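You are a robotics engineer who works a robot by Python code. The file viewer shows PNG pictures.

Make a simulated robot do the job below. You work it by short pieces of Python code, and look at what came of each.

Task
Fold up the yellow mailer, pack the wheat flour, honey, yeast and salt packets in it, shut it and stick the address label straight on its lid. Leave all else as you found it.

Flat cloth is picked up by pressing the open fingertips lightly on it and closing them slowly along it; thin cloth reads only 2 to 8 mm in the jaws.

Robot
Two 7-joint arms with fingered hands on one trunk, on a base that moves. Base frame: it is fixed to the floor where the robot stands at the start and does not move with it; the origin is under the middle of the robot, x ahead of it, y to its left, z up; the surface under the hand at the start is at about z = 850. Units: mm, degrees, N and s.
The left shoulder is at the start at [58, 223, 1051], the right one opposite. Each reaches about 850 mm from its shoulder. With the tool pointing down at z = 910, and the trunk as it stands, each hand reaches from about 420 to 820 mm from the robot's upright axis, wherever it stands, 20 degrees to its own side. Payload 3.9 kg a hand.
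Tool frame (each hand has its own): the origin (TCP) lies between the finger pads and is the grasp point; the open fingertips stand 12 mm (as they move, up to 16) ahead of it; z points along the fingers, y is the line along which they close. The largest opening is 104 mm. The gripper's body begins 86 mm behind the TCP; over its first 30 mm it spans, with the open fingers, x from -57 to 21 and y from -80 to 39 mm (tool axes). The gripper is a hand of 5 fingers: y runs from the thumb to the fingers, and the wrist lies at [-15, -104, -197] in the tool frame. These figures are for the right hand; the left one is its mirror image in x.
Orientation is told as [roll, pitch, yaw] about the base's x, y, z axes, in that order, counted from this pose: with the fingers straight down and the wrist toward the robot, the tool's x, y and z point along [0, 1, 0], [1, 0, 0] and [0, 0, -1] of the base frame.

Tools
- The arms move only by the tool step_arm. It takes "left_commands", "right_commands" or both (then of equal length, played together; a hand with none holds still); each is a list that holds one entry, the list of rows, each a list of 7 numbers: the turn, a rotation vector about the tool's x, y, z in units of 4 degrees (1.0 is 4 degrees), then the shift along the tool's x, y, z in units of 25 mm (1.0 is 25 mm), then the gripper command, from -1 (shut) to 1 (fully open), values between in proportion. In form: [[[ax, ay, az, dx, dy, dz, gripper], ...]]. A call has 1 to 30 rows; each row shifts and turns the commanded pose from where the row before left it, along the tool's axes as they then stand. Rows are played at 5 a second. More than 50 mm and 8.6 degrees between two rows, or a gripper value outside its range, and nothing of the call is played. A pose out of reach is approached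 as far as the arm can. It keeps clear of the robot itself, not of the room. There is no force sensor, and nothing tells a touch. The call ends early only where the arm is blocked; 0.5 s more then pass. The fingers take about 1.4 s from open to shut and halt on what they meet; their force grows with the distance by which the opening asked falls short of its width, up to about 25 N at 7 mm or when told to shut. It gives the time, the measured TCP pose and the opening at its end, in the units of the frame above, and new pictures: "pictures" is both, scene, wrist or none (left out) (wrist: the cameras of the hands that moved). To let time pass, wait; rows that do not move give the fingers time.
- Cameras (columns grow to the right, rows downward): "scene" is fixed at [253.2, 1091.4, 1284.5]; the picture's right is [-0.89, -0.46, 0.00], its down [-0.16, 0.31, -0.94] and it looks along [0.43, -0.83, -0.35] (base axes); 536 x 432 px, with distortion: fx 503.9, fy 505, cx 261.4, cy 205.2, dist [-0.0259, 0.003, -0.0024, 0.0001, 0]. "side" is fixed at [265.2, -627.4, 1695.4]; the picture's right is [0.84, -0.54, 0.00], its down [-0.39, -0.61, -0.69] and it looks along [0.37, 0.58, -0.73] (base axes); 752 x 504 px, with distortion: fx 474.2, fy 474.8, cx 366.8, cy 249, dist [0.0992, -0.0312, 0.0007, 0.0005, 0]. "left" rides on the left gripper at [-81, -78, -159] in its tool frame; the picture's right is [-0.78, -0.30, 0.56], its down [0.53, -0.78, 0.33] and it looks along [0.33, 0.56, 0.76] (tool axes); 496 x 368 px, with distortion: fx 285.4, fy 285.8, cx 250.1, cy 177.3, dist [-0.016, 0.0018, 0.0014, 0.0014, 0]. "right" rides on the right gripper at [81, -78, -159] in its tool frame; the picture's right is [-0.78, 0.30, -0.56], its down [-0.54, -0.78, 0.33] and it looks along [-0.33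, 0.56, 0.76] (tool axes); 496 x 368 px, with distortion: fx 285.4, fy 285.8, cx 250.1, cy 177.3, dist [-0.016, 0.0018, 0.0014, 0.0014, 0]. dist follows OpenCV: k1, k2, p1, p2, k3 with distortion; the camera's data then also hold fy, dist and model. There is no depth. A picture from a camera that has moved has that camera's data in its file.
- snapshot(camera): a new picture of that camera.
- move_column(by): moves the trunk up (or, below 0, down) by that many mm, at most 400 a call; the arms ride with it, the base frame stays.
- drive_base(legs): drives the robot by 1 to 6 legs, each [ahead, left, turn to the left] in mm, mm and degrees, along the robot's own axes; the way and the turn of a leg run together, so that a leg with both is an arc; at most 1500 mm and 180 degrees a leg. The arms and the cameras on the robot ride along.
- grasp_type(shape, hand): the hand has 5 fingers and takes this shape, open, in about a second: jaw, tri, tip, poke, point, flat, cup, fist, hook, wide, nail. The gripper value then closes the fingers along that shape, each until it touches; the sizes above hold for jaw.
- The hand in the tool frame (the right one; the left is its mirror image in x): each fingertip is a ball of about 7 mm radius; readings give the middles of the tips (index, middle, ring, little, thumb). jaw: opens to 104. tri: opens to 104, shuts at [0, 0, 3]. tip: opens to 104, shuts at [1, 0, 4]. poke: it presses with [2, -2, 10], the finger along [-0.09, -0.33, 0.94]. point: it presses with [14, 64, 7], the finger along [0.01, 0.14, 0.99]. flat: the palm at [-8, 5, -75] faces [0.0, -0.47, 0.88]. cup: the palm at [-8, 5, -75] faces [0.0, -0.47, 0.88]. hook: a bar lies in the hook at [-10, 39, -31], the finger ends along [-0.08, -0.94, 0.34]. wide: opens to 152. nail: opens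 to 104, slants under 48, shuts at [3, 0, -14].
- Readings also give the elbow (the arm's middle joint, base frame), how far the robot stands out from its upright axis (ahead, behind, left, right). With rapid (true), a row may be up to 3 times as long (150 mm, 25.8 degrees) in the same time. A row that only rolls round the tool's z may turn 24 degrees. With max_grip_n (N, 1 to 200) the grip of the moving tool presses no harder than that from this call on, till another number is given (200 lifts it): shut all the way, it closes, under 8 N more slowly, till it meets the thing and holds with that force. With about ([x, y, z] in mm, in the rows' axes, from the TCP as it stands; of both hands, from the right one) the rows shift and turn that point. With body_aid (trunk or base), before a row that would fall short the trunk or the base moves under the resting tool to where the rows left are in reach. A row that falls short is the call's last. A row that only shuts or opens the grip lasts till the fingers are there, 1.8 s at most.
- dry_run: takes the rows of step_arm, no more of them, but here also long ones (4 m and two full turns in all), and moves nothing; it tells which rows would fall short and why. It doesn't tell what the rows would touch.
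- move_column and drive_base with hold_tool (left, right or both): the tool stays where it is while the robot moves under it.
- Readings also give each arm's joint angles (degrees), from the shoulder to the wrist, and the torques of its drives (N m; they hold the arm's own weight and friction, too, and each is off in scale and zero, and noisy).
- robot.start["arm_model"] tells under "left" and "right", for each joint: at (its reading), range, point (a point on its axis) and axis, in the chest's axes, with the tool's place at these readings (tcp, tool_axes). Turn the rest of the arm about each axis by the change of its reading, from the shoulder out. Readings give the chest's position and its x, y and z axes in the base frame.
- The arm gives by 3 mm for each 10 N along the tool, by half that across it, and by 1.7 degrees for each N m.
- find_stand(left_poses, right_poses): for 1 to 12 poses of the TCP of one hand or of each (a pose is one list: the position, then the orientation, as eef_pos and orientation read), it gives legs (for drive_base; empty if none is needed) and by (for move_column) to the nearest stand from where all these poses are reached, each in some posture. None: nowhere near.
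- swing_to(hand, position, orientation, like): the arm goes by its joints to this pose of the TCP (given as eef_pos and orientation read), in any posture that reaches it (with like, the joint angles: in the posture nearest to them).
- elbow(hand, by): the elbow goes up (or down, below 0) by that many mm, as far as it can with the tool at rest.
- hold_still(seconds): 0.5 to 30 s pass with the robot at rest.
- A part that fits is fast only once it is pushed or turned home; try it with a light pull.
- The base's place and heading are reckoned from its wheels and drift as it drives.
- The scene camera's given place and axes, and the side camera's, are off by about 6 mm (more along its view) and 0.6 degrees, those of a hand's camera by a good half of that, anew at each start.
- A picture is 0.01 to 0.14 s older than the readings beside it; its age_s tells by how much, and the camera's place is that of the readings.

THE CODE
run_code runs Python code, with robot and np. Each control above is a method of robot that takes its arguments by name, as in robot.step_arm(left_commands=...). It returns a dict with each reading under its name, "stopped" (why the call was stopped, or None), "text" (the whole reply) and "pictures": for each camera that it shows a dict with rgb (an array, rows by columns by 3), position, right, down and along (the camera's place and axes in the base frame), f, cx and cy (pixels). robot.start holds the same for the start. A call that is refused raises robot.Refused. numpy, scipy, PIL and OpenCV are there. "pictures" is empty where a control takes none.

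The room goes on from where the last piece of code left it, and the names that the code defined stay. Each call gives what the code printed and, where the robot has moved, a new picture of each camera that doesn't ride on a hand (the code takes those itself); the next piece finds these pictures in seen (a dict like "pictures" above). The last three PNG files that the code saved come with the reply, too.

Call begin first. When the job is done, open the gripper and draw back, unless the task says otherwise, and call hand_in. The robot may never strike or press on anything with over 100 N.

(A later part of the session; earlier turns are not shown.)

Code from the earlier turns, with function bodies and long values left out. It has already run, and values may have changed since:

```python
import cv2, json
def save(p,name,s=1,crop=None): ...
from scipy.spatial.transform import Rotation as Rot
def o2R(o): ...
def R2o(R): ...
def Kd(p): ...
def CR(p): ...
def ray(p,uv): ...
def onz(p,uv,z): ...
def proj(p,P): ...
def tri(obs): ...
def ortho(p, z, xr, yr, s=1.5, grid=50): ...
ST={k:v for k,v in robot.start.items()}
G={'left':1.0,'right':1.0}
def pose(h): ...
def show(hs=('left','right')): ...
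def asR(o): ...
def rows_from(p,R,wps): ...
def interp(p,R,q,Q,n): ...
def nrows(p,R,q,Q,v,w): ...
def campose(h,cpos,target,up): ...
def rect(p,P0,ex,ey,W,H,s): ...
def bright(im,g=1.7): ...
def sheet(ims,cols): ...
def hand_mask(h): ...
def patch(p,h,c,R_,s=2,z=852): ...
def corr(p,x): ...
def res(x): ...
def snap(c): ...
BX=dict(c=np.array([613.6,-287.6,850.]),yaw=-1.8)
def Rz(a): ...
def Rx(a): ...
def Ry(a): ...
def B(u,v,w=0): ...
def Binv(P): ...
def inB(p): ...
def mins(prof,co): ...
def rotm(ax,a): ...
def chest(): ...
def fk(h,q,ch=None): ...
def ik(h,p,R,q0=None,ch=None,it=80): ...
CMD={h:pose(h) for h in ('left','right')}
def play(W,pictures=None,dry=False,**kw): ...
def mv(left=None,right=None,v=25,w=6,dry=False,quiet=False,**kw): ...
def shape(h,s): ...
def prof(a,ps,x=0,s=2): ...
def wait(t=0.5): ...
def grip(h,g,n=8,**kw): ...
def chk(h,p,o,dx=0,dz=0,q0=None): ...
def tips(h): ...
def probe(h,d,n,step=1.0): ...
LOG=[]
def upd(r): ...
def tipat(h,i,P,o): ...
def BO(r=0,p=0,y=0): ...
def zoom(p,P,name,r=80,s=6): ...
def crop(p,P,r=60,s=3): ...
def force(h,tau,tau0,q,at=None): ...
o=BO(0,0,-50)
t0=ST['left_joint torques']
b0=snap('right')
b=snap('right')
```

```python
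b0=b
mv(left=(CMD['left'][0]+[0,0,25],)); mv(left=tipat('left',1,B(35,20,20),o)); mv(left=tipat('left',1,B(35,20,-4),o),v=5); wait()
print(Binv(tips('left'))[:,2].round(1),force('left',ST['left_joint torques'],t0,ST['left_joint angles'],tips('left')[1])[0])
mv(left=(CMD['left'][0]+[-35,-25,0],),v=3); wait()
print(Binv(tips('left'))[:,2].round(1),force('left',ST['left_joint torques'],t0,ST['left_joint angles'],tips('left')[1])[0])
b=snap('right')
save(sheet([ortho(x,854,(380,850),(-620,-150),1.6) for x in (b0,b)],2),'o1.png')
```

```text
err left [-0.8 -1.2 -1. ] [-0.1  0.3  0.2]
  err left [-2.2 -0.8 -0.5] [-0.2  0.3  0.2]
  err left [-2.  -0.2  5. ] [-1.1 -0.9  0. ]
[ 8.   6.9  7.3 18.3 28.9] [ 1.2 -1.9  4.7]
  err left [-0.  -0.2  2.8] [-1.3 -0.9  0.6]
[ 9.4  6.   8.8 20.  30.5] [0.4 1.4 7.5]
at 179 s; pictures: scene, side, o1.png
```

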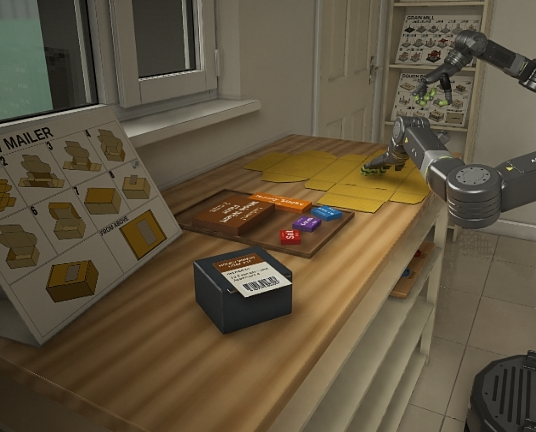

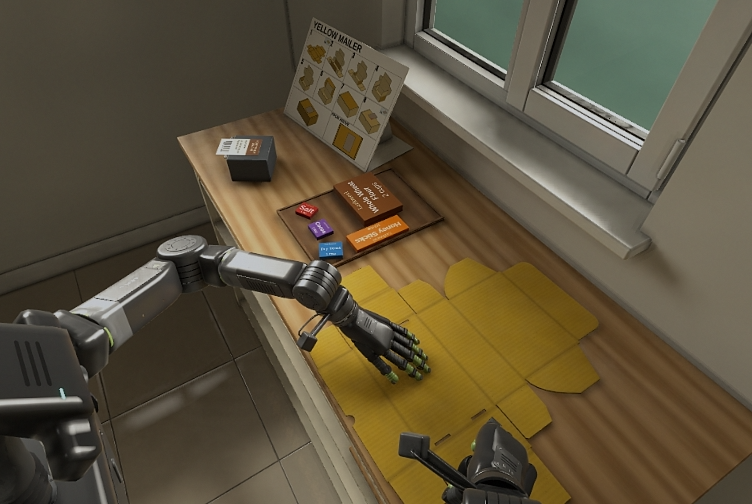

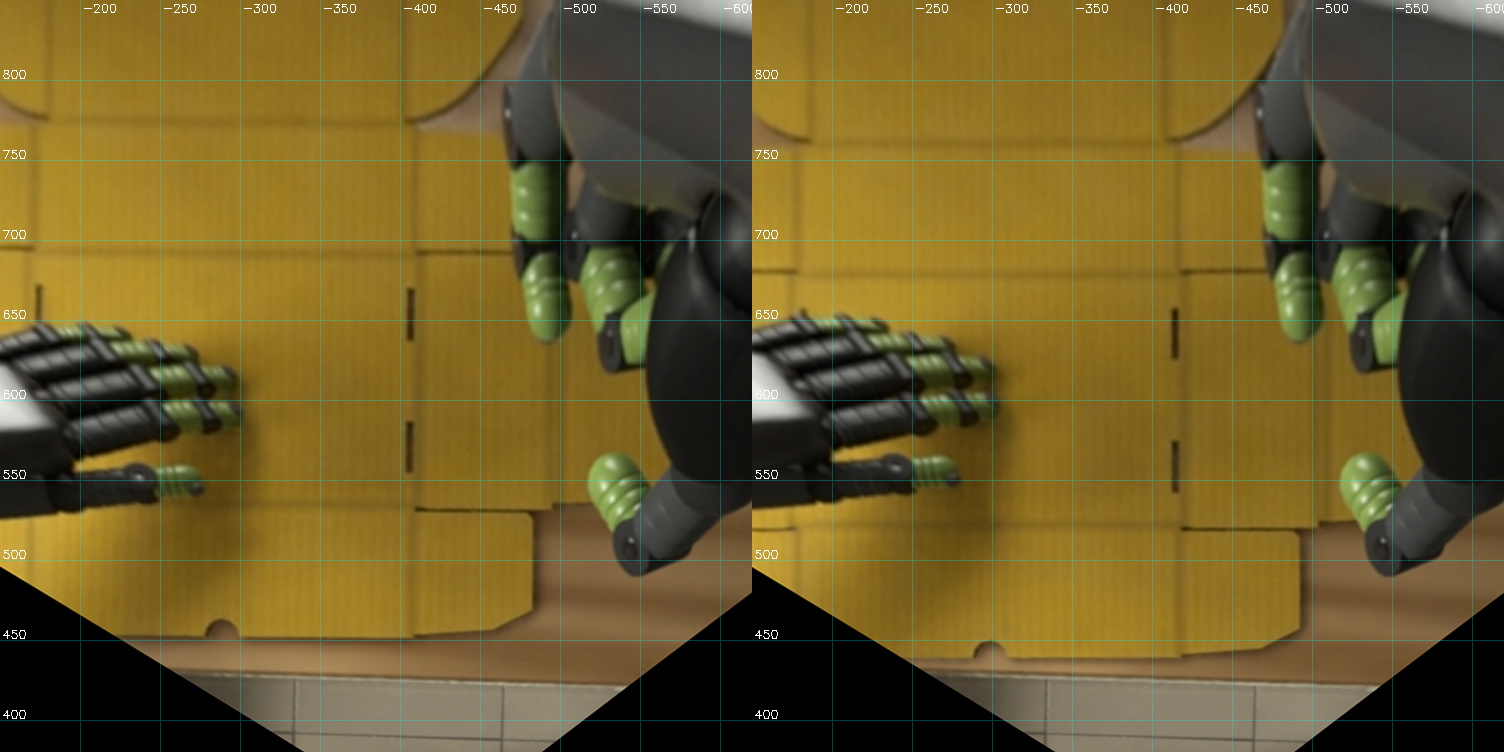

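```python
def loc_slots(p,guess=None,z=854):
    # fit the box frame to the dark slots seen in picture p (needs 2 or more slots)
    out=[]
    for su in (-41.5,41.5):
        for sv in (-115.7,115.7):
            c=B(su,sv); im=rect(p,[c[0]+35,c[1]+25,z],[0,-1,0],[-1,0,0],50,70,3)[:,:,1].astype(np.float32)
            T=np.ones((150,45),np.float32); T[27:123,17:28]=0; T=cv2.GaussianBlur(T,(0,0),2)
            res=cv2.matchTemplate(im,T,cv2.TM_CCOEFF_NORMED); _,mx,_,l=cv2.minMaxLoc(res)
            if mx>0.6: out.append(((su,sv),(c[0]+35-(l[1]+74.5)/3,c[1]+25-(l[0]+22)/3),round(mx,2)))
    return out
def fit_frame(obs):
    A=np.array([o[0] for o in obs]);Bq=np.array([o[1] for o in obs]); a=A-A.mean(0); b=Bq-Bq.mean(0)
    th=np.arctan2((a[:,0]*b[:,1]-a[:,1]*b[:,0]).sum(),(a*b).sum()); Rm=Rz(np.degrees(th))[:2,:2]; c=Bq.mean(0)-Rm@A.mean(0)
    print('fit',c.round(1),round(np.degrees(th),2),'res',(Bq-(A@Rm.T+c)).round(1).tolist()); BX['c'][:2]=c; BX['yaw']=np.degrees(th)
BX['c'][:2]=[600,-298]; BX['yaw']=0
mv(left=(CMD['left'][0]+[0,0,80],))
mv(left=([560,-100,1020],[-10,0,-20]),right=([560,-500,1020],[10,0,20]))
shape('left','poke');shape('right','poke'); wait(1)
a=snap('left');b=snap('right'); ob=loc_slots(a)+loc_slots(b); print(ob); fit_frame(ob)
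print(ST['left_fingertips'],ST['right_fingertips'])
save(sheet([a,b],2),'lr.png',1.5)
```

```text
err left [-3.6 -0.2 -2.5] [-0.2  0.2  0.1]
  err left [-1.4  1.1  0.1] [-0.1  0.3 -0.1]
  err right [ 2.3  0.9 -0.2] [-0.   0.1  0.1]
[((-41.5, 115.7), (np.float64(558.0), np.float64(-179.96666666666667)), 0.97), ((41.5, -115.7), (np.float64(640.6666666666666), np.float64(-412.0333333333333)), 0.95), ((41.5, 115.7), (np.float64(641.0), np.float64(-180.3)), 0.96), ((-41.5, -115.7), (np.float64(559.6666666666666), np.float64(-415.0333333333333)), 0.95), ((41.5, -115.7), (np.float64(642.6666666666666), np.float64(-415.0333333333333)), 0.96), ((41.5, 115.7), (np.float64(642.6666666666666), np.float64(-182.3)), 0.94)]
fit [ 600.3 -297.5] 0.1 res [[-0.6, 1.9], [-1.3, 1.1], [-0.6, 1.4], [0.7, -1.8], [0.7, -1.9], [1.1, -0.6]]
[[-3.2, 1.1, 2.8], [9.0, -4.2, -46.6], [24.8, -7.5, -55.1], [37.5, -8.0, -61.9], [-5.9, -2.9, -41.0]] [[1.9, 0.3, 2.8], [-8.7, -4.3, -47.4], [-24.8, -6.7, -55.7], [-37.3, -9.6, -62.5], [6.2, -3.9, -41.6]]
at 186 s; pictures: scene, side, lr.png
```

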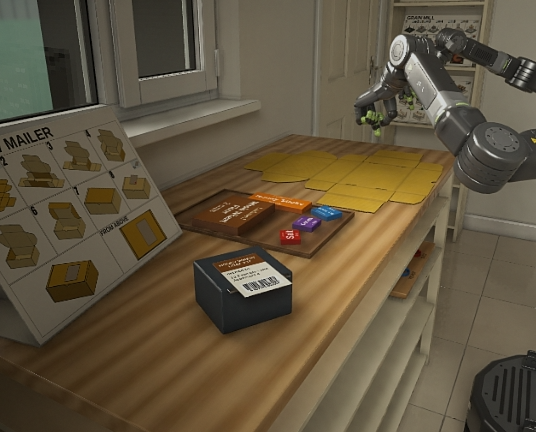

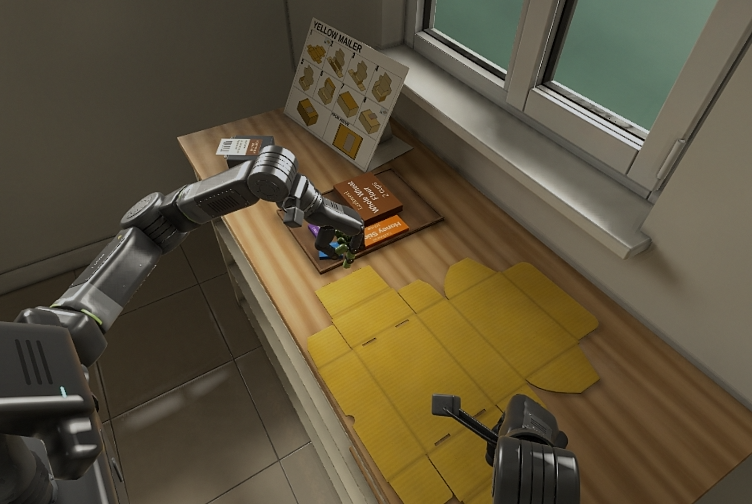

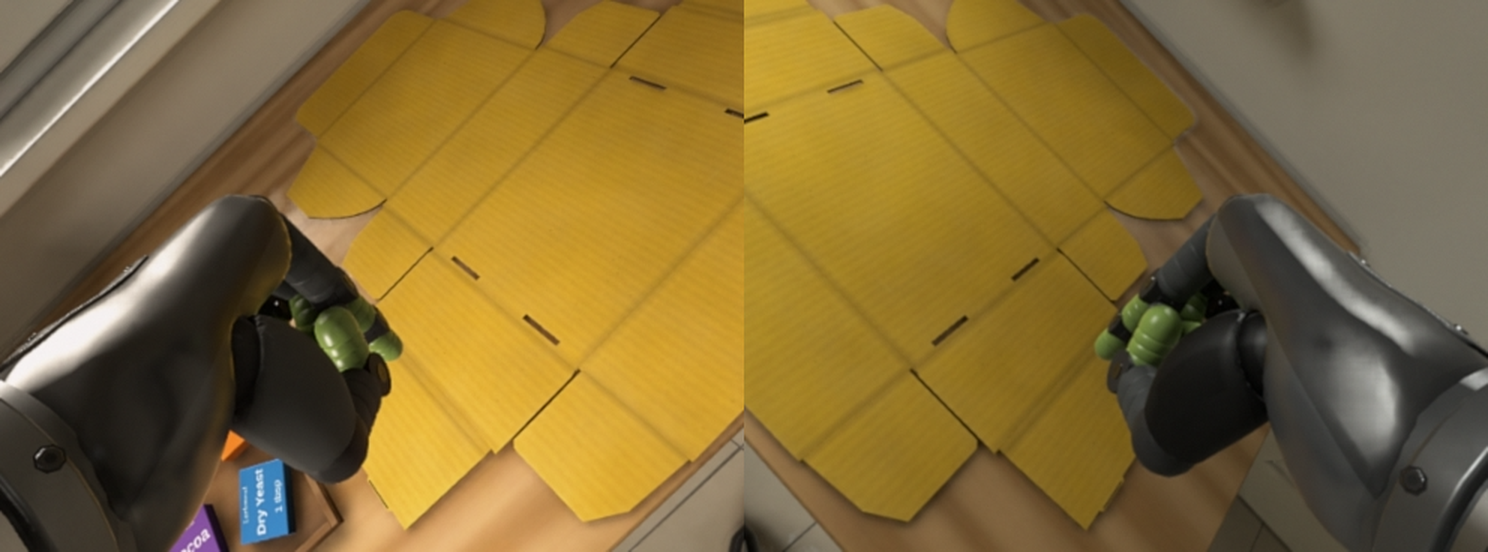

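```python
ol=BO(0,0,-10);orr=BO(0,0,10)
mv(left=tipat('left',0,B(93,228,60),ol),right=tipat('right',0,B(93,-228,60),orr))
mv(left=tipat('left',0,B(93,228,12),ol),right=tipat('right',0,B(93,-228,12),orr),v=10); wait()
print(Binv(tips('left')[0]).round(1),Binv(tips('right')[0]).round(1))
mv(left=tipat('left',0,B(93,228,6),ol),right=tipat('right',0,B(93,-228,6),orr),v=2); wait()
print(Binv(tips('left')[0]).round(1),Binv(tips('right')[0]).round(1))
save(sheet([snap('left'),snap('right')],2),'lr0.png',1.5)
mv(left=tipat('left',0,B(34,228,6),ol),right=tipat('right',0,B(34,-228,6),orr),v=5); wait()
print(Binv(tips('left')[0]).round(1),Binv(tips('right')[0]).round(1))
save(sheet([snap('left'),snap('right')],2),'lr.png',1.5)
```

```text
err left [-2.5 -1.2 -1.8] [ 0.1  0.4 -0. ]
  err right [ 0.1 -0.2 -0.4] [ 0.  0. -0.]
  err left [-2.  -1.9 -1.2] [ 0.2  0.3 -0. ]
  err right [-0.4  0.8  1. ] [ 0.1  0.  -0.1]
[ 91.  226.1  10.8] [  92.6 -227.1   13.1]
  err left [-2.6 -1.3  0.9] [ 0.2  0.3 -0. ]
  err right [-0.3  0.2  0.5] [ 0.   0.  -0.1]
[ 89.6 225.7   7.7] [  92.8 -227.7    6.5]
  err left [-2.1 -1.8  2.1] [0.  0.  0.1]
  err right [-0.   0.4  2.1] [ 0.1 -0.1 -0.1]
[ 31.6 226.3   8.1] [  35.4 -227.1    7.7]
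at 196 s; pictures: scene, side, lr0.png, lr.png
```

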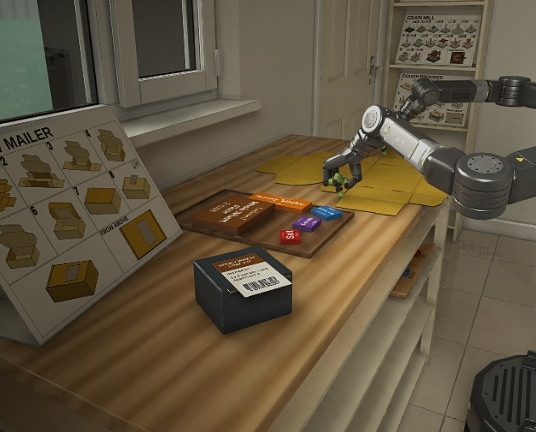

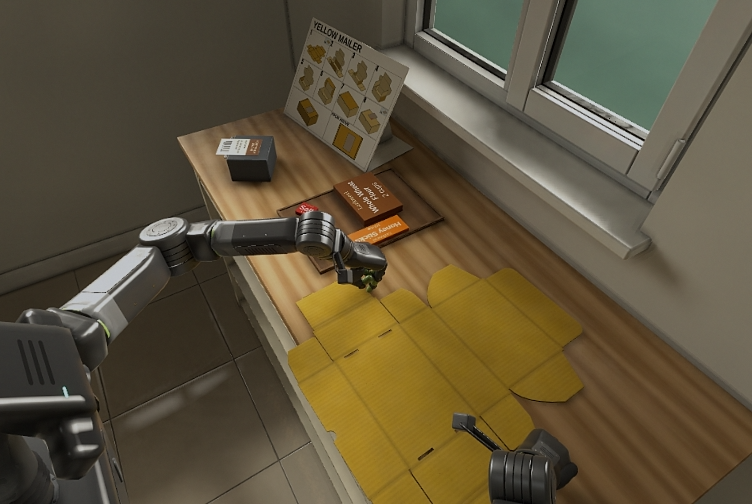

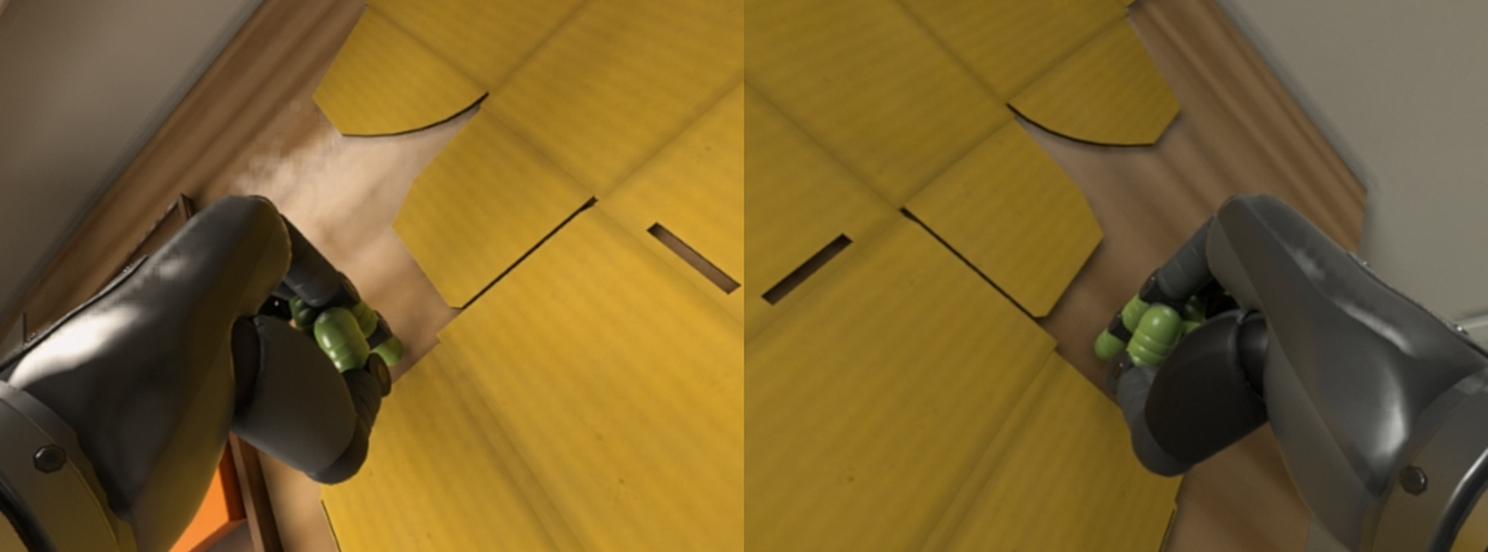

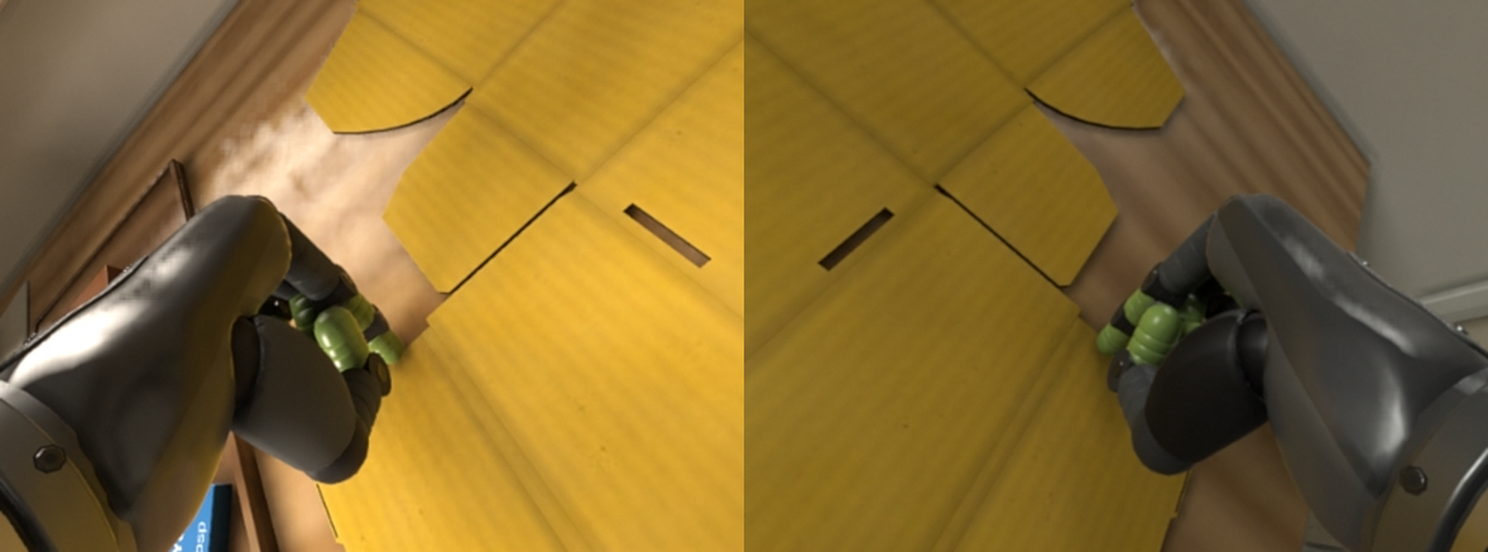

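```python
mv(left=(CMD['left'][0]+[6,0,3],),right=(CMD['right'][0]+[6,0,3],),v=4,quiet=True)
mv(left=([520,-100,1020],[-10,0,-20]),right=([520,-500,1020],[10,0,20]))
shape('left','jaw');shape('right','nail'); grip('right',-0.2,6)
BX['c'][0]-=50
a=snap('left');b=snap('right'); ob=loc_slots(a)+loc_slots(b); fit_frame(ob); print(ST['right_fingertips'])
for dx in (0,-50):
  for yw in (0,20,40):
    for P,pt in [(B(-175,-70,-12),-25),(B(-147,-70,-12),-25),(B(-90,-70,68),-15),(B(-45,-70,62),0)]:
        print(dx,chk('right',*tipat('right',4,P,BO(0,pt,yw)),dx))
```

```text
err left [-3.9  0.8 -0.7] [-0.1  0.1  0. ]
  err right [-0.2  0.6  0.9] [0.  0.2 0.1]
fit [ 557.9 -300.1] 1.37 res [[-0.2, 1.3], [0.0, 0.4], [-0.2, 1.1], [-0.0, -1.5], [0.0, -1.3], [0.5, 0.1]]
[[0.9, 27.7, -14.1], [-8.7, -4.3, -47.4], [-25.1, -6.5, -55.0], [-36.8, -8.9, -61.9], [1.0, -29.4, -15.1]]
0 r [ 418. -374.  838.] [  0. -25.   1.] e0/0 m1 q[  38.   26.  -57.  143.  -14. -103.   55.] elb[ 211. -642.  802.]
0 r [ 446. -374.  838.] [  0. -25.   1.] e0/0 m6 q[  53.   32.  -66.  138.   -5. -101.   68.] elb[ 258. -673.  858.]
0 r [ 502. -372.  913.] [  0. -15.   1.] e0/0 m18 q[104.  36. -92. 126.  42. -88.  90.] elb[ 328. -693. 1082.]
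0 r [ 544. -371.  898.] [0. 0. 1.] e0/0 m34 q[104.  32. -90. 107.  59. -81.  75.] elb[ 339. -674. 1086.]
0 r [ 416. -363.  838.] [ -0. -25.  21.] e2/0 m0 q[ 54.  45. -68. 144.   6. -79.  64.] elb[ 232. -733.  893.]
0 r [ 444. -363.  838.] [ -0. -25.  21.] e0/0 m5 q[ 57.  45. -67. 139.   9. -75.  63.] elb[ 241. -733.  901.]
0 r [ 500. -361.  913.] [  0. -15.  21.] e0/0 m18 q[ 91.  43. -78. 126.  43. -74.  64.] elb[ 304. -724. 1028.]
0 r [ 542. -361.  898.] [ 0.  0. 21.] e0/0 m38 q[ 97.  35. -82. 106.  62. -73.  51.] elb[ 331. -689. 1055.]
0 r [ 410. -353.  838.] [  0. -25.  41.] e0/0 m3 q[ 53.  54. -62. 141.  24. -53.  46.] elb[ 205. -769.  917.]
0 r [ 438. -353.  838.] [  0. -25.  41.] e0/0 m9 q[ 55.  52. -62. 135.  28. -51.  43.] elb[ 215. -763.  918.]
0 r [ 494. -352.  913.] [  0. -15.  41.] e0/0 m22 q[ 82.  46. -67. 122.  57. -61.  36.] elb[ 287. -737.  998.]
0 r [ 537. -352.  898.] [ 0.  0. 41.] e0/0 m41 q[ 92.  36. -75. 103.  72. -68.  25.] elb[ 327. -693. 1033.]
-50 r [ 418. -374.  838.] [  0. -25.   1.] e0/0 m9 q[ 58.  34. -69. 135.  -0. -98.  72.] elb[ 222. -682.  882.]
-50 r [ 446. -374.  838.] [  0. -25.   1.] e0/0 m14 q[ 62.  34. -71. 130.   3. -93.  74.] elb[ 233. -684.  898.]
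-50 r [ 502. -372.  913.] [  0. -15.   1.] e0/0 m28 q[ 99.  35. -87. 116.  40. -84.  81.] elb[ 283. -686. 1061.]
-50 r [ 544. -371.  898.] [0. 0. 1.] e0/0 m36 q[101.  29. -87.  95.  58. -79.  67.] elb[ 299. -656. 1072.]
-50 r [ 416. -363.  838.] [ -0. -25.  21.] e0/0 m9 q[ 58.  44. -67. 135.  11. -72.  62.] elb[ 196. -731.  906.]
-50 r [ 444. -363.  838.] [ -0. -25.  21.] e0/0 m14 q[ 60.  43. -66. 130.  14. -69.  60.] elb[ 204. -727.  910.]
-50 r [ 500. -361.  913.] [  0. -15.  21.] e0/0 m29 q[ 88.  40. -74. 115.  44. -70.  56.] elb[ 263. -710. 1017.]
-50 r [ 542. -361.  898.] [ 0.  0. 21.] e0/0 m43 q[ 95.  31. -79.  94.  63. -72.  43.] elb[ 293. -668. 1046.]
-50 r [ 410. -353.  838.] [  0. -25.  41.] e0/0 m13 q[ 57.  51. -61. 131.  31. -49.  40.] elb[ 173. -758.  919.]
-50 r [ 438. -353.  838.] [  0. -25.  41.] e0/0 m19 q[ 59.  49. -61. 125.  35. -47.  36.] elb[ 184. -750.  919.]
-50 r [ 494. -352.  913.] [  0. -15.  41.] e0/0 m33 q[ 82.  42. -65. 111.  60. -59.  27.] elb[ 251. -719.  993.]
-50 r [ 537. -352.  898.] [ 0.  0. 41.] e0/0 m47 q[ 91.  31. -73.  90.  73. -68.  16.] elb[ 291. -669. 1029.]
at 204 s; pictures: scene, side
```

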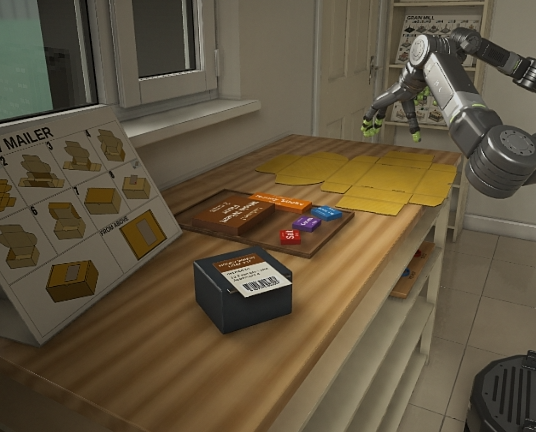

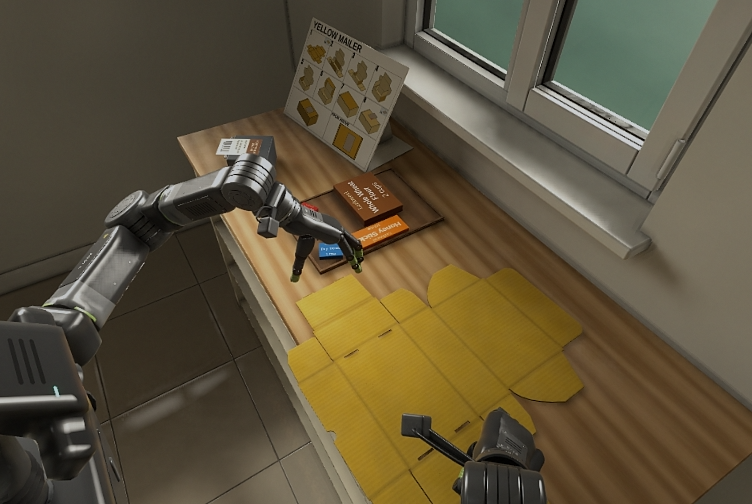

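```python
def drive(legs,**kw):
    old={h:pose(h) for h in CMD}; b0=np.array(ST['robot x, y, heading'])
    r=upd(robot.drive_base(legs=legs,**kw)); first=r['text'].split('time:')[0].strip()
    if r['stopped'] or first: print('NOTE',r['stopped'],first)
    wait(0.5); b1=np.array(ST['robot x, y, heading']); Rd=Rz(b1[2]-b0[2])
    for h in CMD:
        if kw.get('hold_tool') in (h,'both'): continue
        CMD[h]=(Rd@(CMD[h][0]-[b0[0],b0[1],0])+[b1[0],b1[1],0],Rd@CMD[h][1]); print(h,'cmd err',(pose(h)[0]-CMD[h][0]).round(1))
    print('base',b1); return r
def sync(h,n=1):
    # re-base the remembered command on the reading (free air only)
    CMD[h]=pose(h)
drive([[-60,0,0]])
a=snap('left');b=snap('right'); ob=loc_slots(a)+loc_slots(b); fit_frame(ob)
mv(left=(B(15,45,70),BO(0,0,-75),1),right=tipat('right',4,B(-180,-75,60),BO(0,-22,15)))
mv(left=(B(15,45,18),),v=12); mv(left=(B(15,45,6),),v=4); wait(); print(Binv(tips('left')).round(1))
mv(right=tipat('right',4,B(-178,-75,-12),BO(0,-32,15)),v=12); wait(); print(Binv(tips('right')).round(1)); show()
save(sheet([snap('left'),snap('right')],2),'lr.png',1.5)
```

```text
left cmd err [-0.7  0.1  0.1]
right cmd err [0.5 1.1 1.4]
base [-6.010e+01 -2.938e+02  1.000e-01]
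fit [ 558.  -301.7] 1.36 res [[0.4, 0.6], [0.4, 1.6], [0.4, 0.6], [0.7, 1.6], [-0.3, -1.4], [-0.6, -1.1], [-0.6, -1.1], [-0.3, -0.7]]
  err left [ 0.8  1.2 -0.3] [ 0.   0.  -0.3]
  err right [ 0.3 -0.1  0.4] [ 0.1  0.2 -0.1]
  err left [-0.8 -0.1 -0.6] [ 0.1  0.1 -0.2]
  err left [-0.5 -1.1  4.6] [-0.7 -0.6 -0.3]
[[ 23.8 -12.   10.3]
 [ 40.1  -8.9   9.7]
 [ 56.6  -6.4  13.4]
 [ 70.1   1.7  32.8]
 [ -1.1 102.7   8.4]]
  err right [-1.1 -1.7  0.8] [0.1 0.1 0.1]
[[-131.9  -64.1   18. ]
 [-172.6  -85.    29.4]
 [-174.  -102.4   34.7]
 [-176.4 -115.2   39.3]
 [-179.3  -76.7  -11.3]]
left [571.2, -258.0, 863.1] [0.4, -1.1, -73.8] w 97.5 J [86.4, 18.0, -60.8, 62.0, 88.4, -73.9, -36.5] elb [311.1, 16.2, 987.3]
right [412.5, -374.3, 842.9] [0.1, -31.8, 16.4] w 43.3 J [82.8, 47.8, -95.5, 138.4, 0.0, -75.1, 87.8] elb [221.4, -745.4, 984.0]
t 214.1 stopped None
at 214 s; pictures: scene, side, lr.png
```

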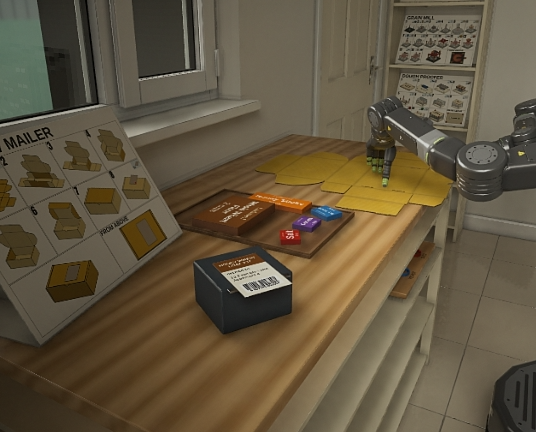

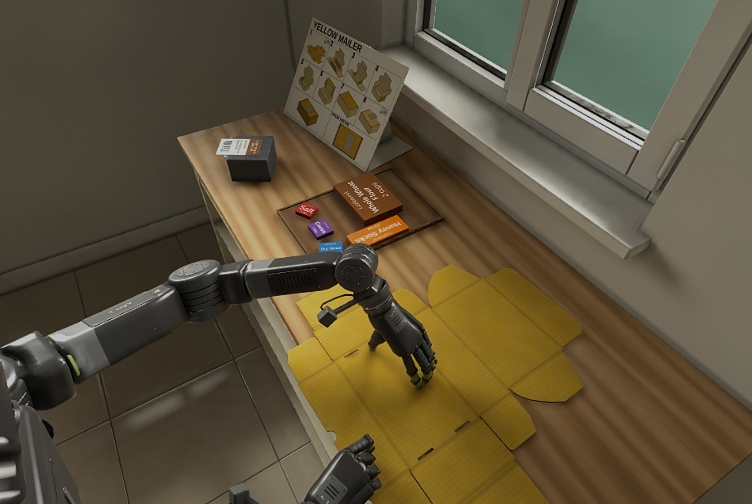

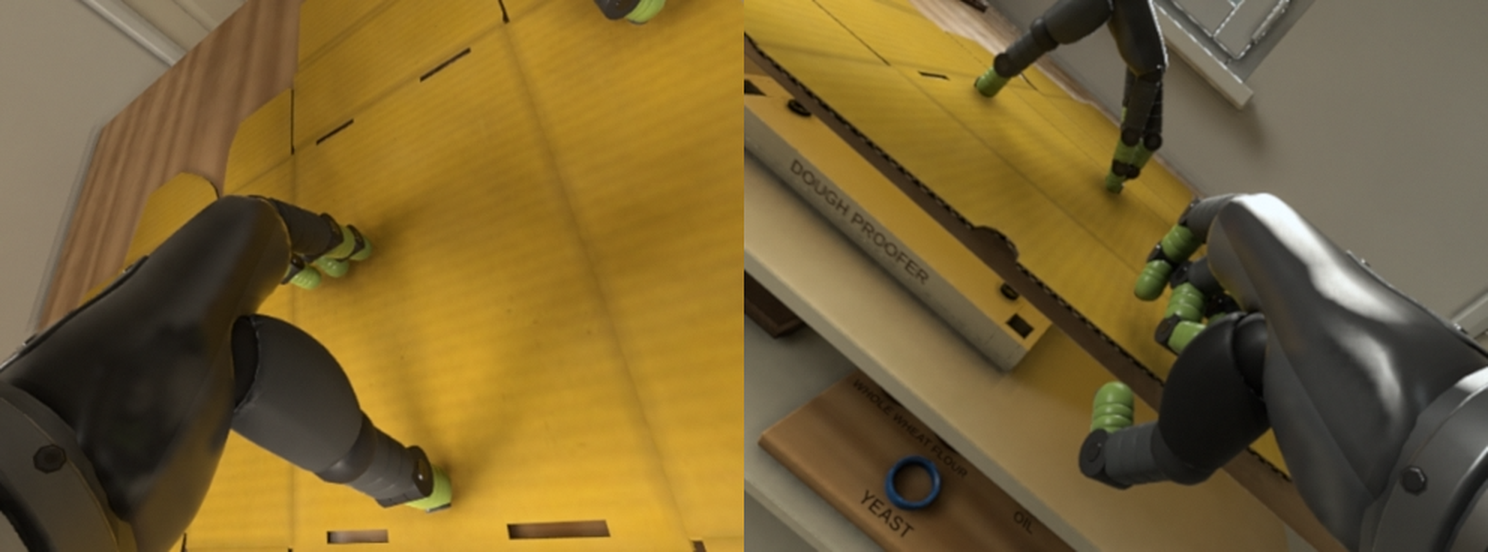

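```python
ANG=dict(front=0,back=0,lid=0,tuck=0,wL=0,wR=0,fL=0,fR=0,bL=0,bR=0,sL=0,sR=0,tL=0,tR=0,iL=0,iR=0)
def Hm(pt,ax,a):
    T=np.eye(4); Rm=Rot.from_rotvec(np.array(ax,float)*a,degrees=True).as_matrix(); pt=np.array([pt[0],pt[1],1.3]); T[:3,:3]=Rm; T[:3,3]=pt-Rm@pt; return T
def panels(A=None):
    A={**ANG,**(A or {})}; P={}; I=np.eye(4)
    P['base']=(I,[(-79,-123),(-79,123),(79,123),(79,-123)])
    Tf=Hm((-79,0),(0,1,0),A['front']); P['front']=(Tf,[(-79,-120),(-161.5,-120),(-161.5,120),(-79,120)])
    Tb=Hm((79,0),(0,-1,0),A['back']); P['back']=(Tb,[(79,-120),(161.5,-120),(161.5,120),(79,120)])
    Tl=Tb@Hm((161.5,0),(0,-1,0),A['lid']); P['lid']=(Tl,[(161.5,-111.5),(315,-111.5),(315,111.5),(161.5,111.5)])
    P['tuck']=(Tl@Hm((315,0),(0,-1,0),A['tuck']),[(315,-106.5),(376,-106.5),(387,-102),(392,-91),(392,91),(387,102),(376,106.5),(315,106.5)])
    for n,s in (('L',1),('R',-1)):
        m=lambda L:[(u,s*v) for u,v in L]; ax=(s,0,0)
        P['f'+n]=(Tf@Hm((0,s*120),ax,A['f'+n]),m([(-82,120),(-82,192),(-85,194.5),(-143,194.5),(-156,171),(-159.5,120)]))
        P['b'+n]=(Tb@Hm((0,s*120),ax,A['b'+n]),m([(82,120),(82,192),(85,194.5),(143,194.5),(156,171),(159.5,120)]))
        P['w'+n]=(Tl@Hm((0,s*111.5),ax,A['w'+n]),m([(165,111.5),(167,126),(180,149),(203,169),(231,185),(283,185),(308,113)]))
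        Ts=Hm((0,s*123.2),ax,A['s'+n]); P['s'+n]=(Ts,m([(-80.5,123.2),(-80.5,205),(80.5,205),(80.5,123.2)]))
        Tt=Ts@Hm((0,s*205),ax,A['t'+n]); P['t'+n]=(Tt,m([(-77,205),(-77,213),(77,213),(77,205)]))
        P['i'+n]=(Tt@Hm((0,s*213),ax,A['i'+n]),m([(-76,213),(-73,293),(73,293),(76,213)]))
    return P
def PP(name,u,v,n=0,A=None):
    # world point of a panel's flat coordinates (u,v), n mm off its inner face's mid plane
    T=panels(A)[name][0]; return B(*(T@[u,v,1.3+n,1])[:3])
def overlay(p,A=None,s=2,only=None,gain=1.2,crop=None):
    im=cv2.resize(bright(p['rgb'],gain),None,fx=s,fy=s,interpolation=cv2.INTER_CUBIC)
    for k,(T,poly) in panels(A).items():
        if only and k not in only: continue
        W=np.array([B(*(T@[u,v,1.3,1])[:3]) for u,v in poly]); W=np.vstack([W,W[:1]])
        for a_,b_ in zip(W[:-1],W[1:]):
            seg=a_+(b_-a_)*np.linspace(0,1,max(2,int(np.linalg.norm(b_-a_)/4)))[:,None]; c=(seg-p['position'])@CR(p).T
            ok=(c[:,2]>20)&(np.hypot(c[:,0],c[:,1])<1.3*c[:,2])
            if ok.any():
                for u,v in (proj(p,seg[ok])+0.5)*s-0.5: cv2.circle(im,(int(round(u)),int(round(v))),1,(0,255,255),-1)
    if crop: im=im[int(crop[1]*s):int(crop[3]*s),int(crop[0]*s):int(crop[2]*s)]
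    return im
def path(h,L,g=None,**kw):
    return play({h:[(p,R,G[h] if g is None else g) for p,R in L]},**kw)
def fw(th,r=68,v=-75):
    return tipat('right',4,PP('front',-79-r,v,-8.5,dict(front=th)),BO(0,np.interp(th,[0,60,120],[-32,-20,0]),15))
mv(right=fw(-3),v=8)
path('right',[fw(t) for t in np.arange(0,61,4)]); wait(); t1=ST['right_joint torques']
print(Binv(tips('right')[4]).round(1),t1)
a=snap('left');b=snap('right'); i1=[overlay(x,dict(front=60),1.5,['front','fL','fR','base']) for x in (a,b)]
path('right',[fw(t) for t in np.arange(56,10,-4)]); wait(1); print(ST['right_joint torques'])
a=snap('left');b=snap('right'); i1+=[overlay(x,dict(front=40),1.5,['front','fL','fR','base']) for x in (a,b)]
save(sheet(i1,2),'lr.png')
```

```text
err right [0.1 0.6 0.6] [0.  0.2 0.1]
[-120.2  -72.9   55.1] [14.99, -0.48, 8.82, 0.69, -1.48, 0.72, -0.21]
[11.38, 0.79, 5.97, 2.47, -0.83, 0.07, -0.42]
at 226 s; pictures: scene, side, lr.png
```

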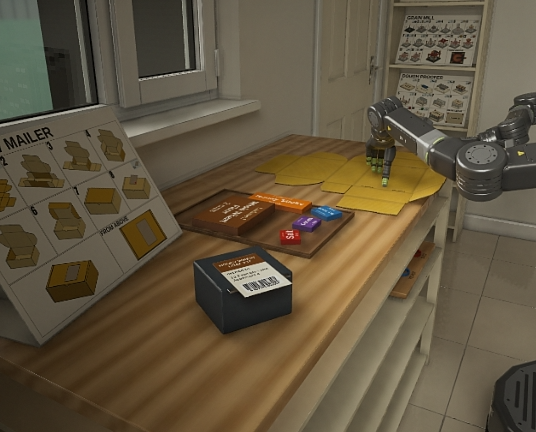

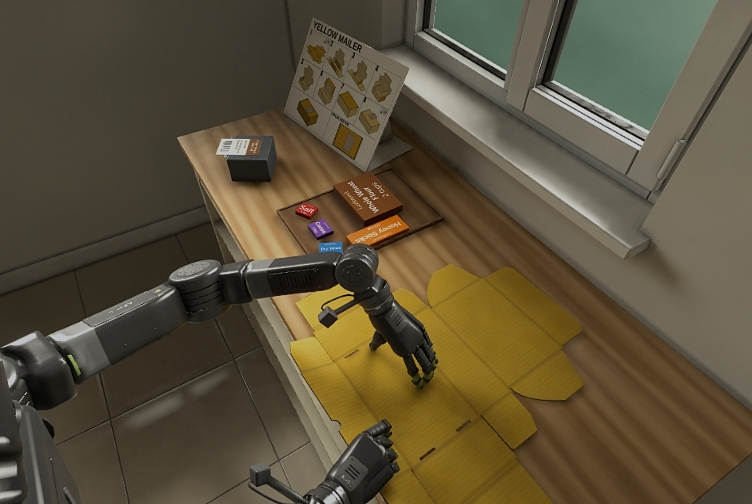

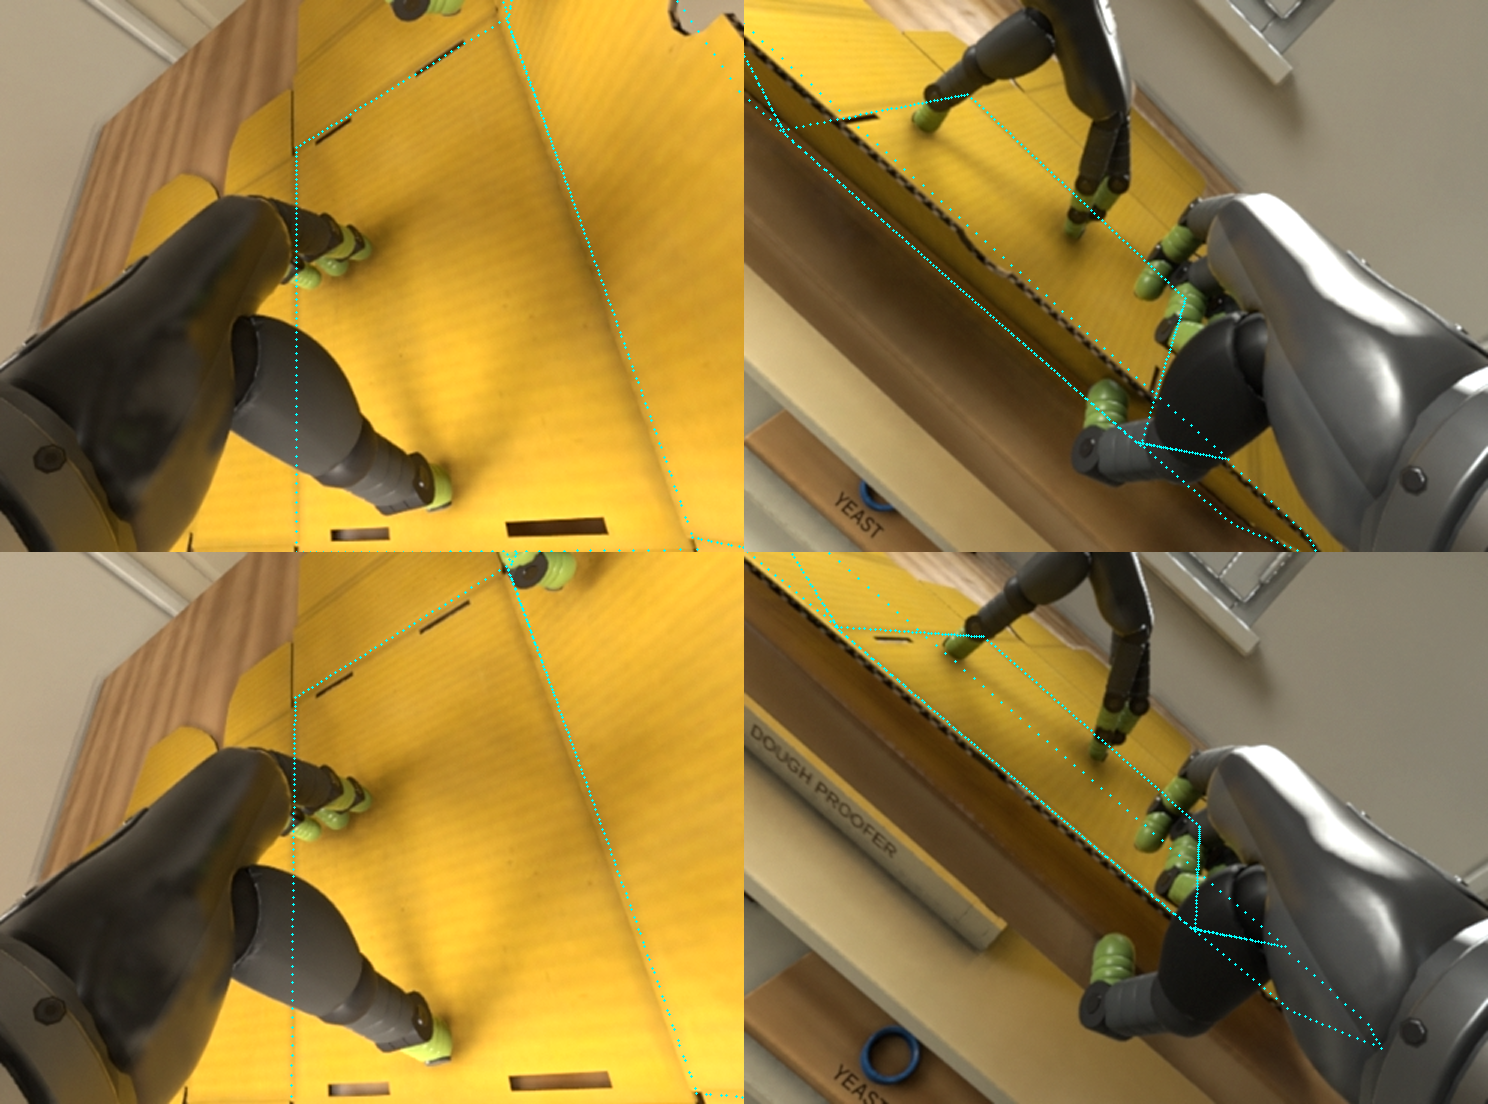

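```python
def samp(p,W):
    uv=proj(p,W).astype(np.float32); c=(W-p['position'])@CR(p).T
    ok=(c[:,2]>10)&(uv[:,0]>1)&(uv[:,0]<p['rgb'].shape[1]-2)&(uv[:,1]>1)&(uv[:,1]<p['rgb'].shape[0]-2)&(np.hypot(c[:,0],c[:,1])<1.3*c[:,2])
    return cv2.remap(p['rgb'].astype(np.float32),uv[:,0:1],uv[:,1:2],cv2.INTER_LINEAR).reshape(-1,3),ok
def solve_ang(p,uv,name,e0,e1,key,A=None,rng=(-20,200)):
    best=[]
    for t in np.arange(rng[0],rng[1],0.5):
        A2={**(A or {}),key:t}; a_=PP(name,*e0,0,A2); b_=PP(name,*e1,0,A2); seg=a_+(b_-a_)*np.linspace(0,1,80)[:,None]
        c=(seg-p['position'])@CR(p).T; ok=(c[:,2]>10)&(np.hypot(c[:,0],c[:,1])<1.5*c[:,2])
        if ok.any(): best.append((np.linalg.norm(proj(p,seg[ok])-uv,axis=1).min(),t))
    best.sort(); return [(round(d,1),t) for d,t in best[:3]]
print(solve_ang(b,((1000-744)/1.5,(778-552)/1.5),'front',(-161.5,-120),(-161.5,120),'front'))
ims=[]
for top,back,gs in ((90,40,58),(120,66,88)):
    path('right',[fw(t) for t in np.arange(16 if top==90 else 44,top+1,4)]+[fw(top)]); wait(); t1=ST['right_joint torques']; q1=ST['right_joint angles']
    print(top,Binv(tips('right')[4]).round(1),t1,Binv(tips('left'))[[0,1,4]].round(1).tolist())
    ims.append(overlay(snap('right'),dict(front=top),1.5,['front','base']))
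    path('right',[fw(t) for t in np.arange(top-4,back-1,-4)]); wait(1); print(ST['right_joint torques'])
    b=snap('right'); ims.append(overlay(b,dict(front=gs),1.5,['front','base']))
    if top==90: b90=b
save(sheet(ims,2),'lr.png'); save(overlay(snap('left'),dict(front=88),2),'l.png')
```

```text
[(np.float64(2.4), np.float64(26.0)), (np.float64(2.7), np.float64(26.5)), (np.float64(2.8), np.float64(25.5))]
90 [-88.2 -71.9  70.2] [15.62, 0.61, 8.11, -0.08, -1.17, 0.69, -0.38] [[26.1, -12.7, 10.6], [42.5, -10.0, 9.9], [0.4, 99.1, 10.1]]
[12.23, 0.41, 6.41, 1.8, -0.77, 0.14, -0.4]
120 [-52.7 -72.9  65.9] [16.08, 0.31, 6.81, -0.14, -0.58, 0.78, -0.41] [[24.3, -13.7, 9.5], [41.0, -10.9, 9.5], [-0.7, 99.9, 9.4]]
[12.74, -0.23, 6.9, 0.76, -0.64, 0.26, -0.42]
at 244 s; pictures: scene, side, lr.png, l.png
```

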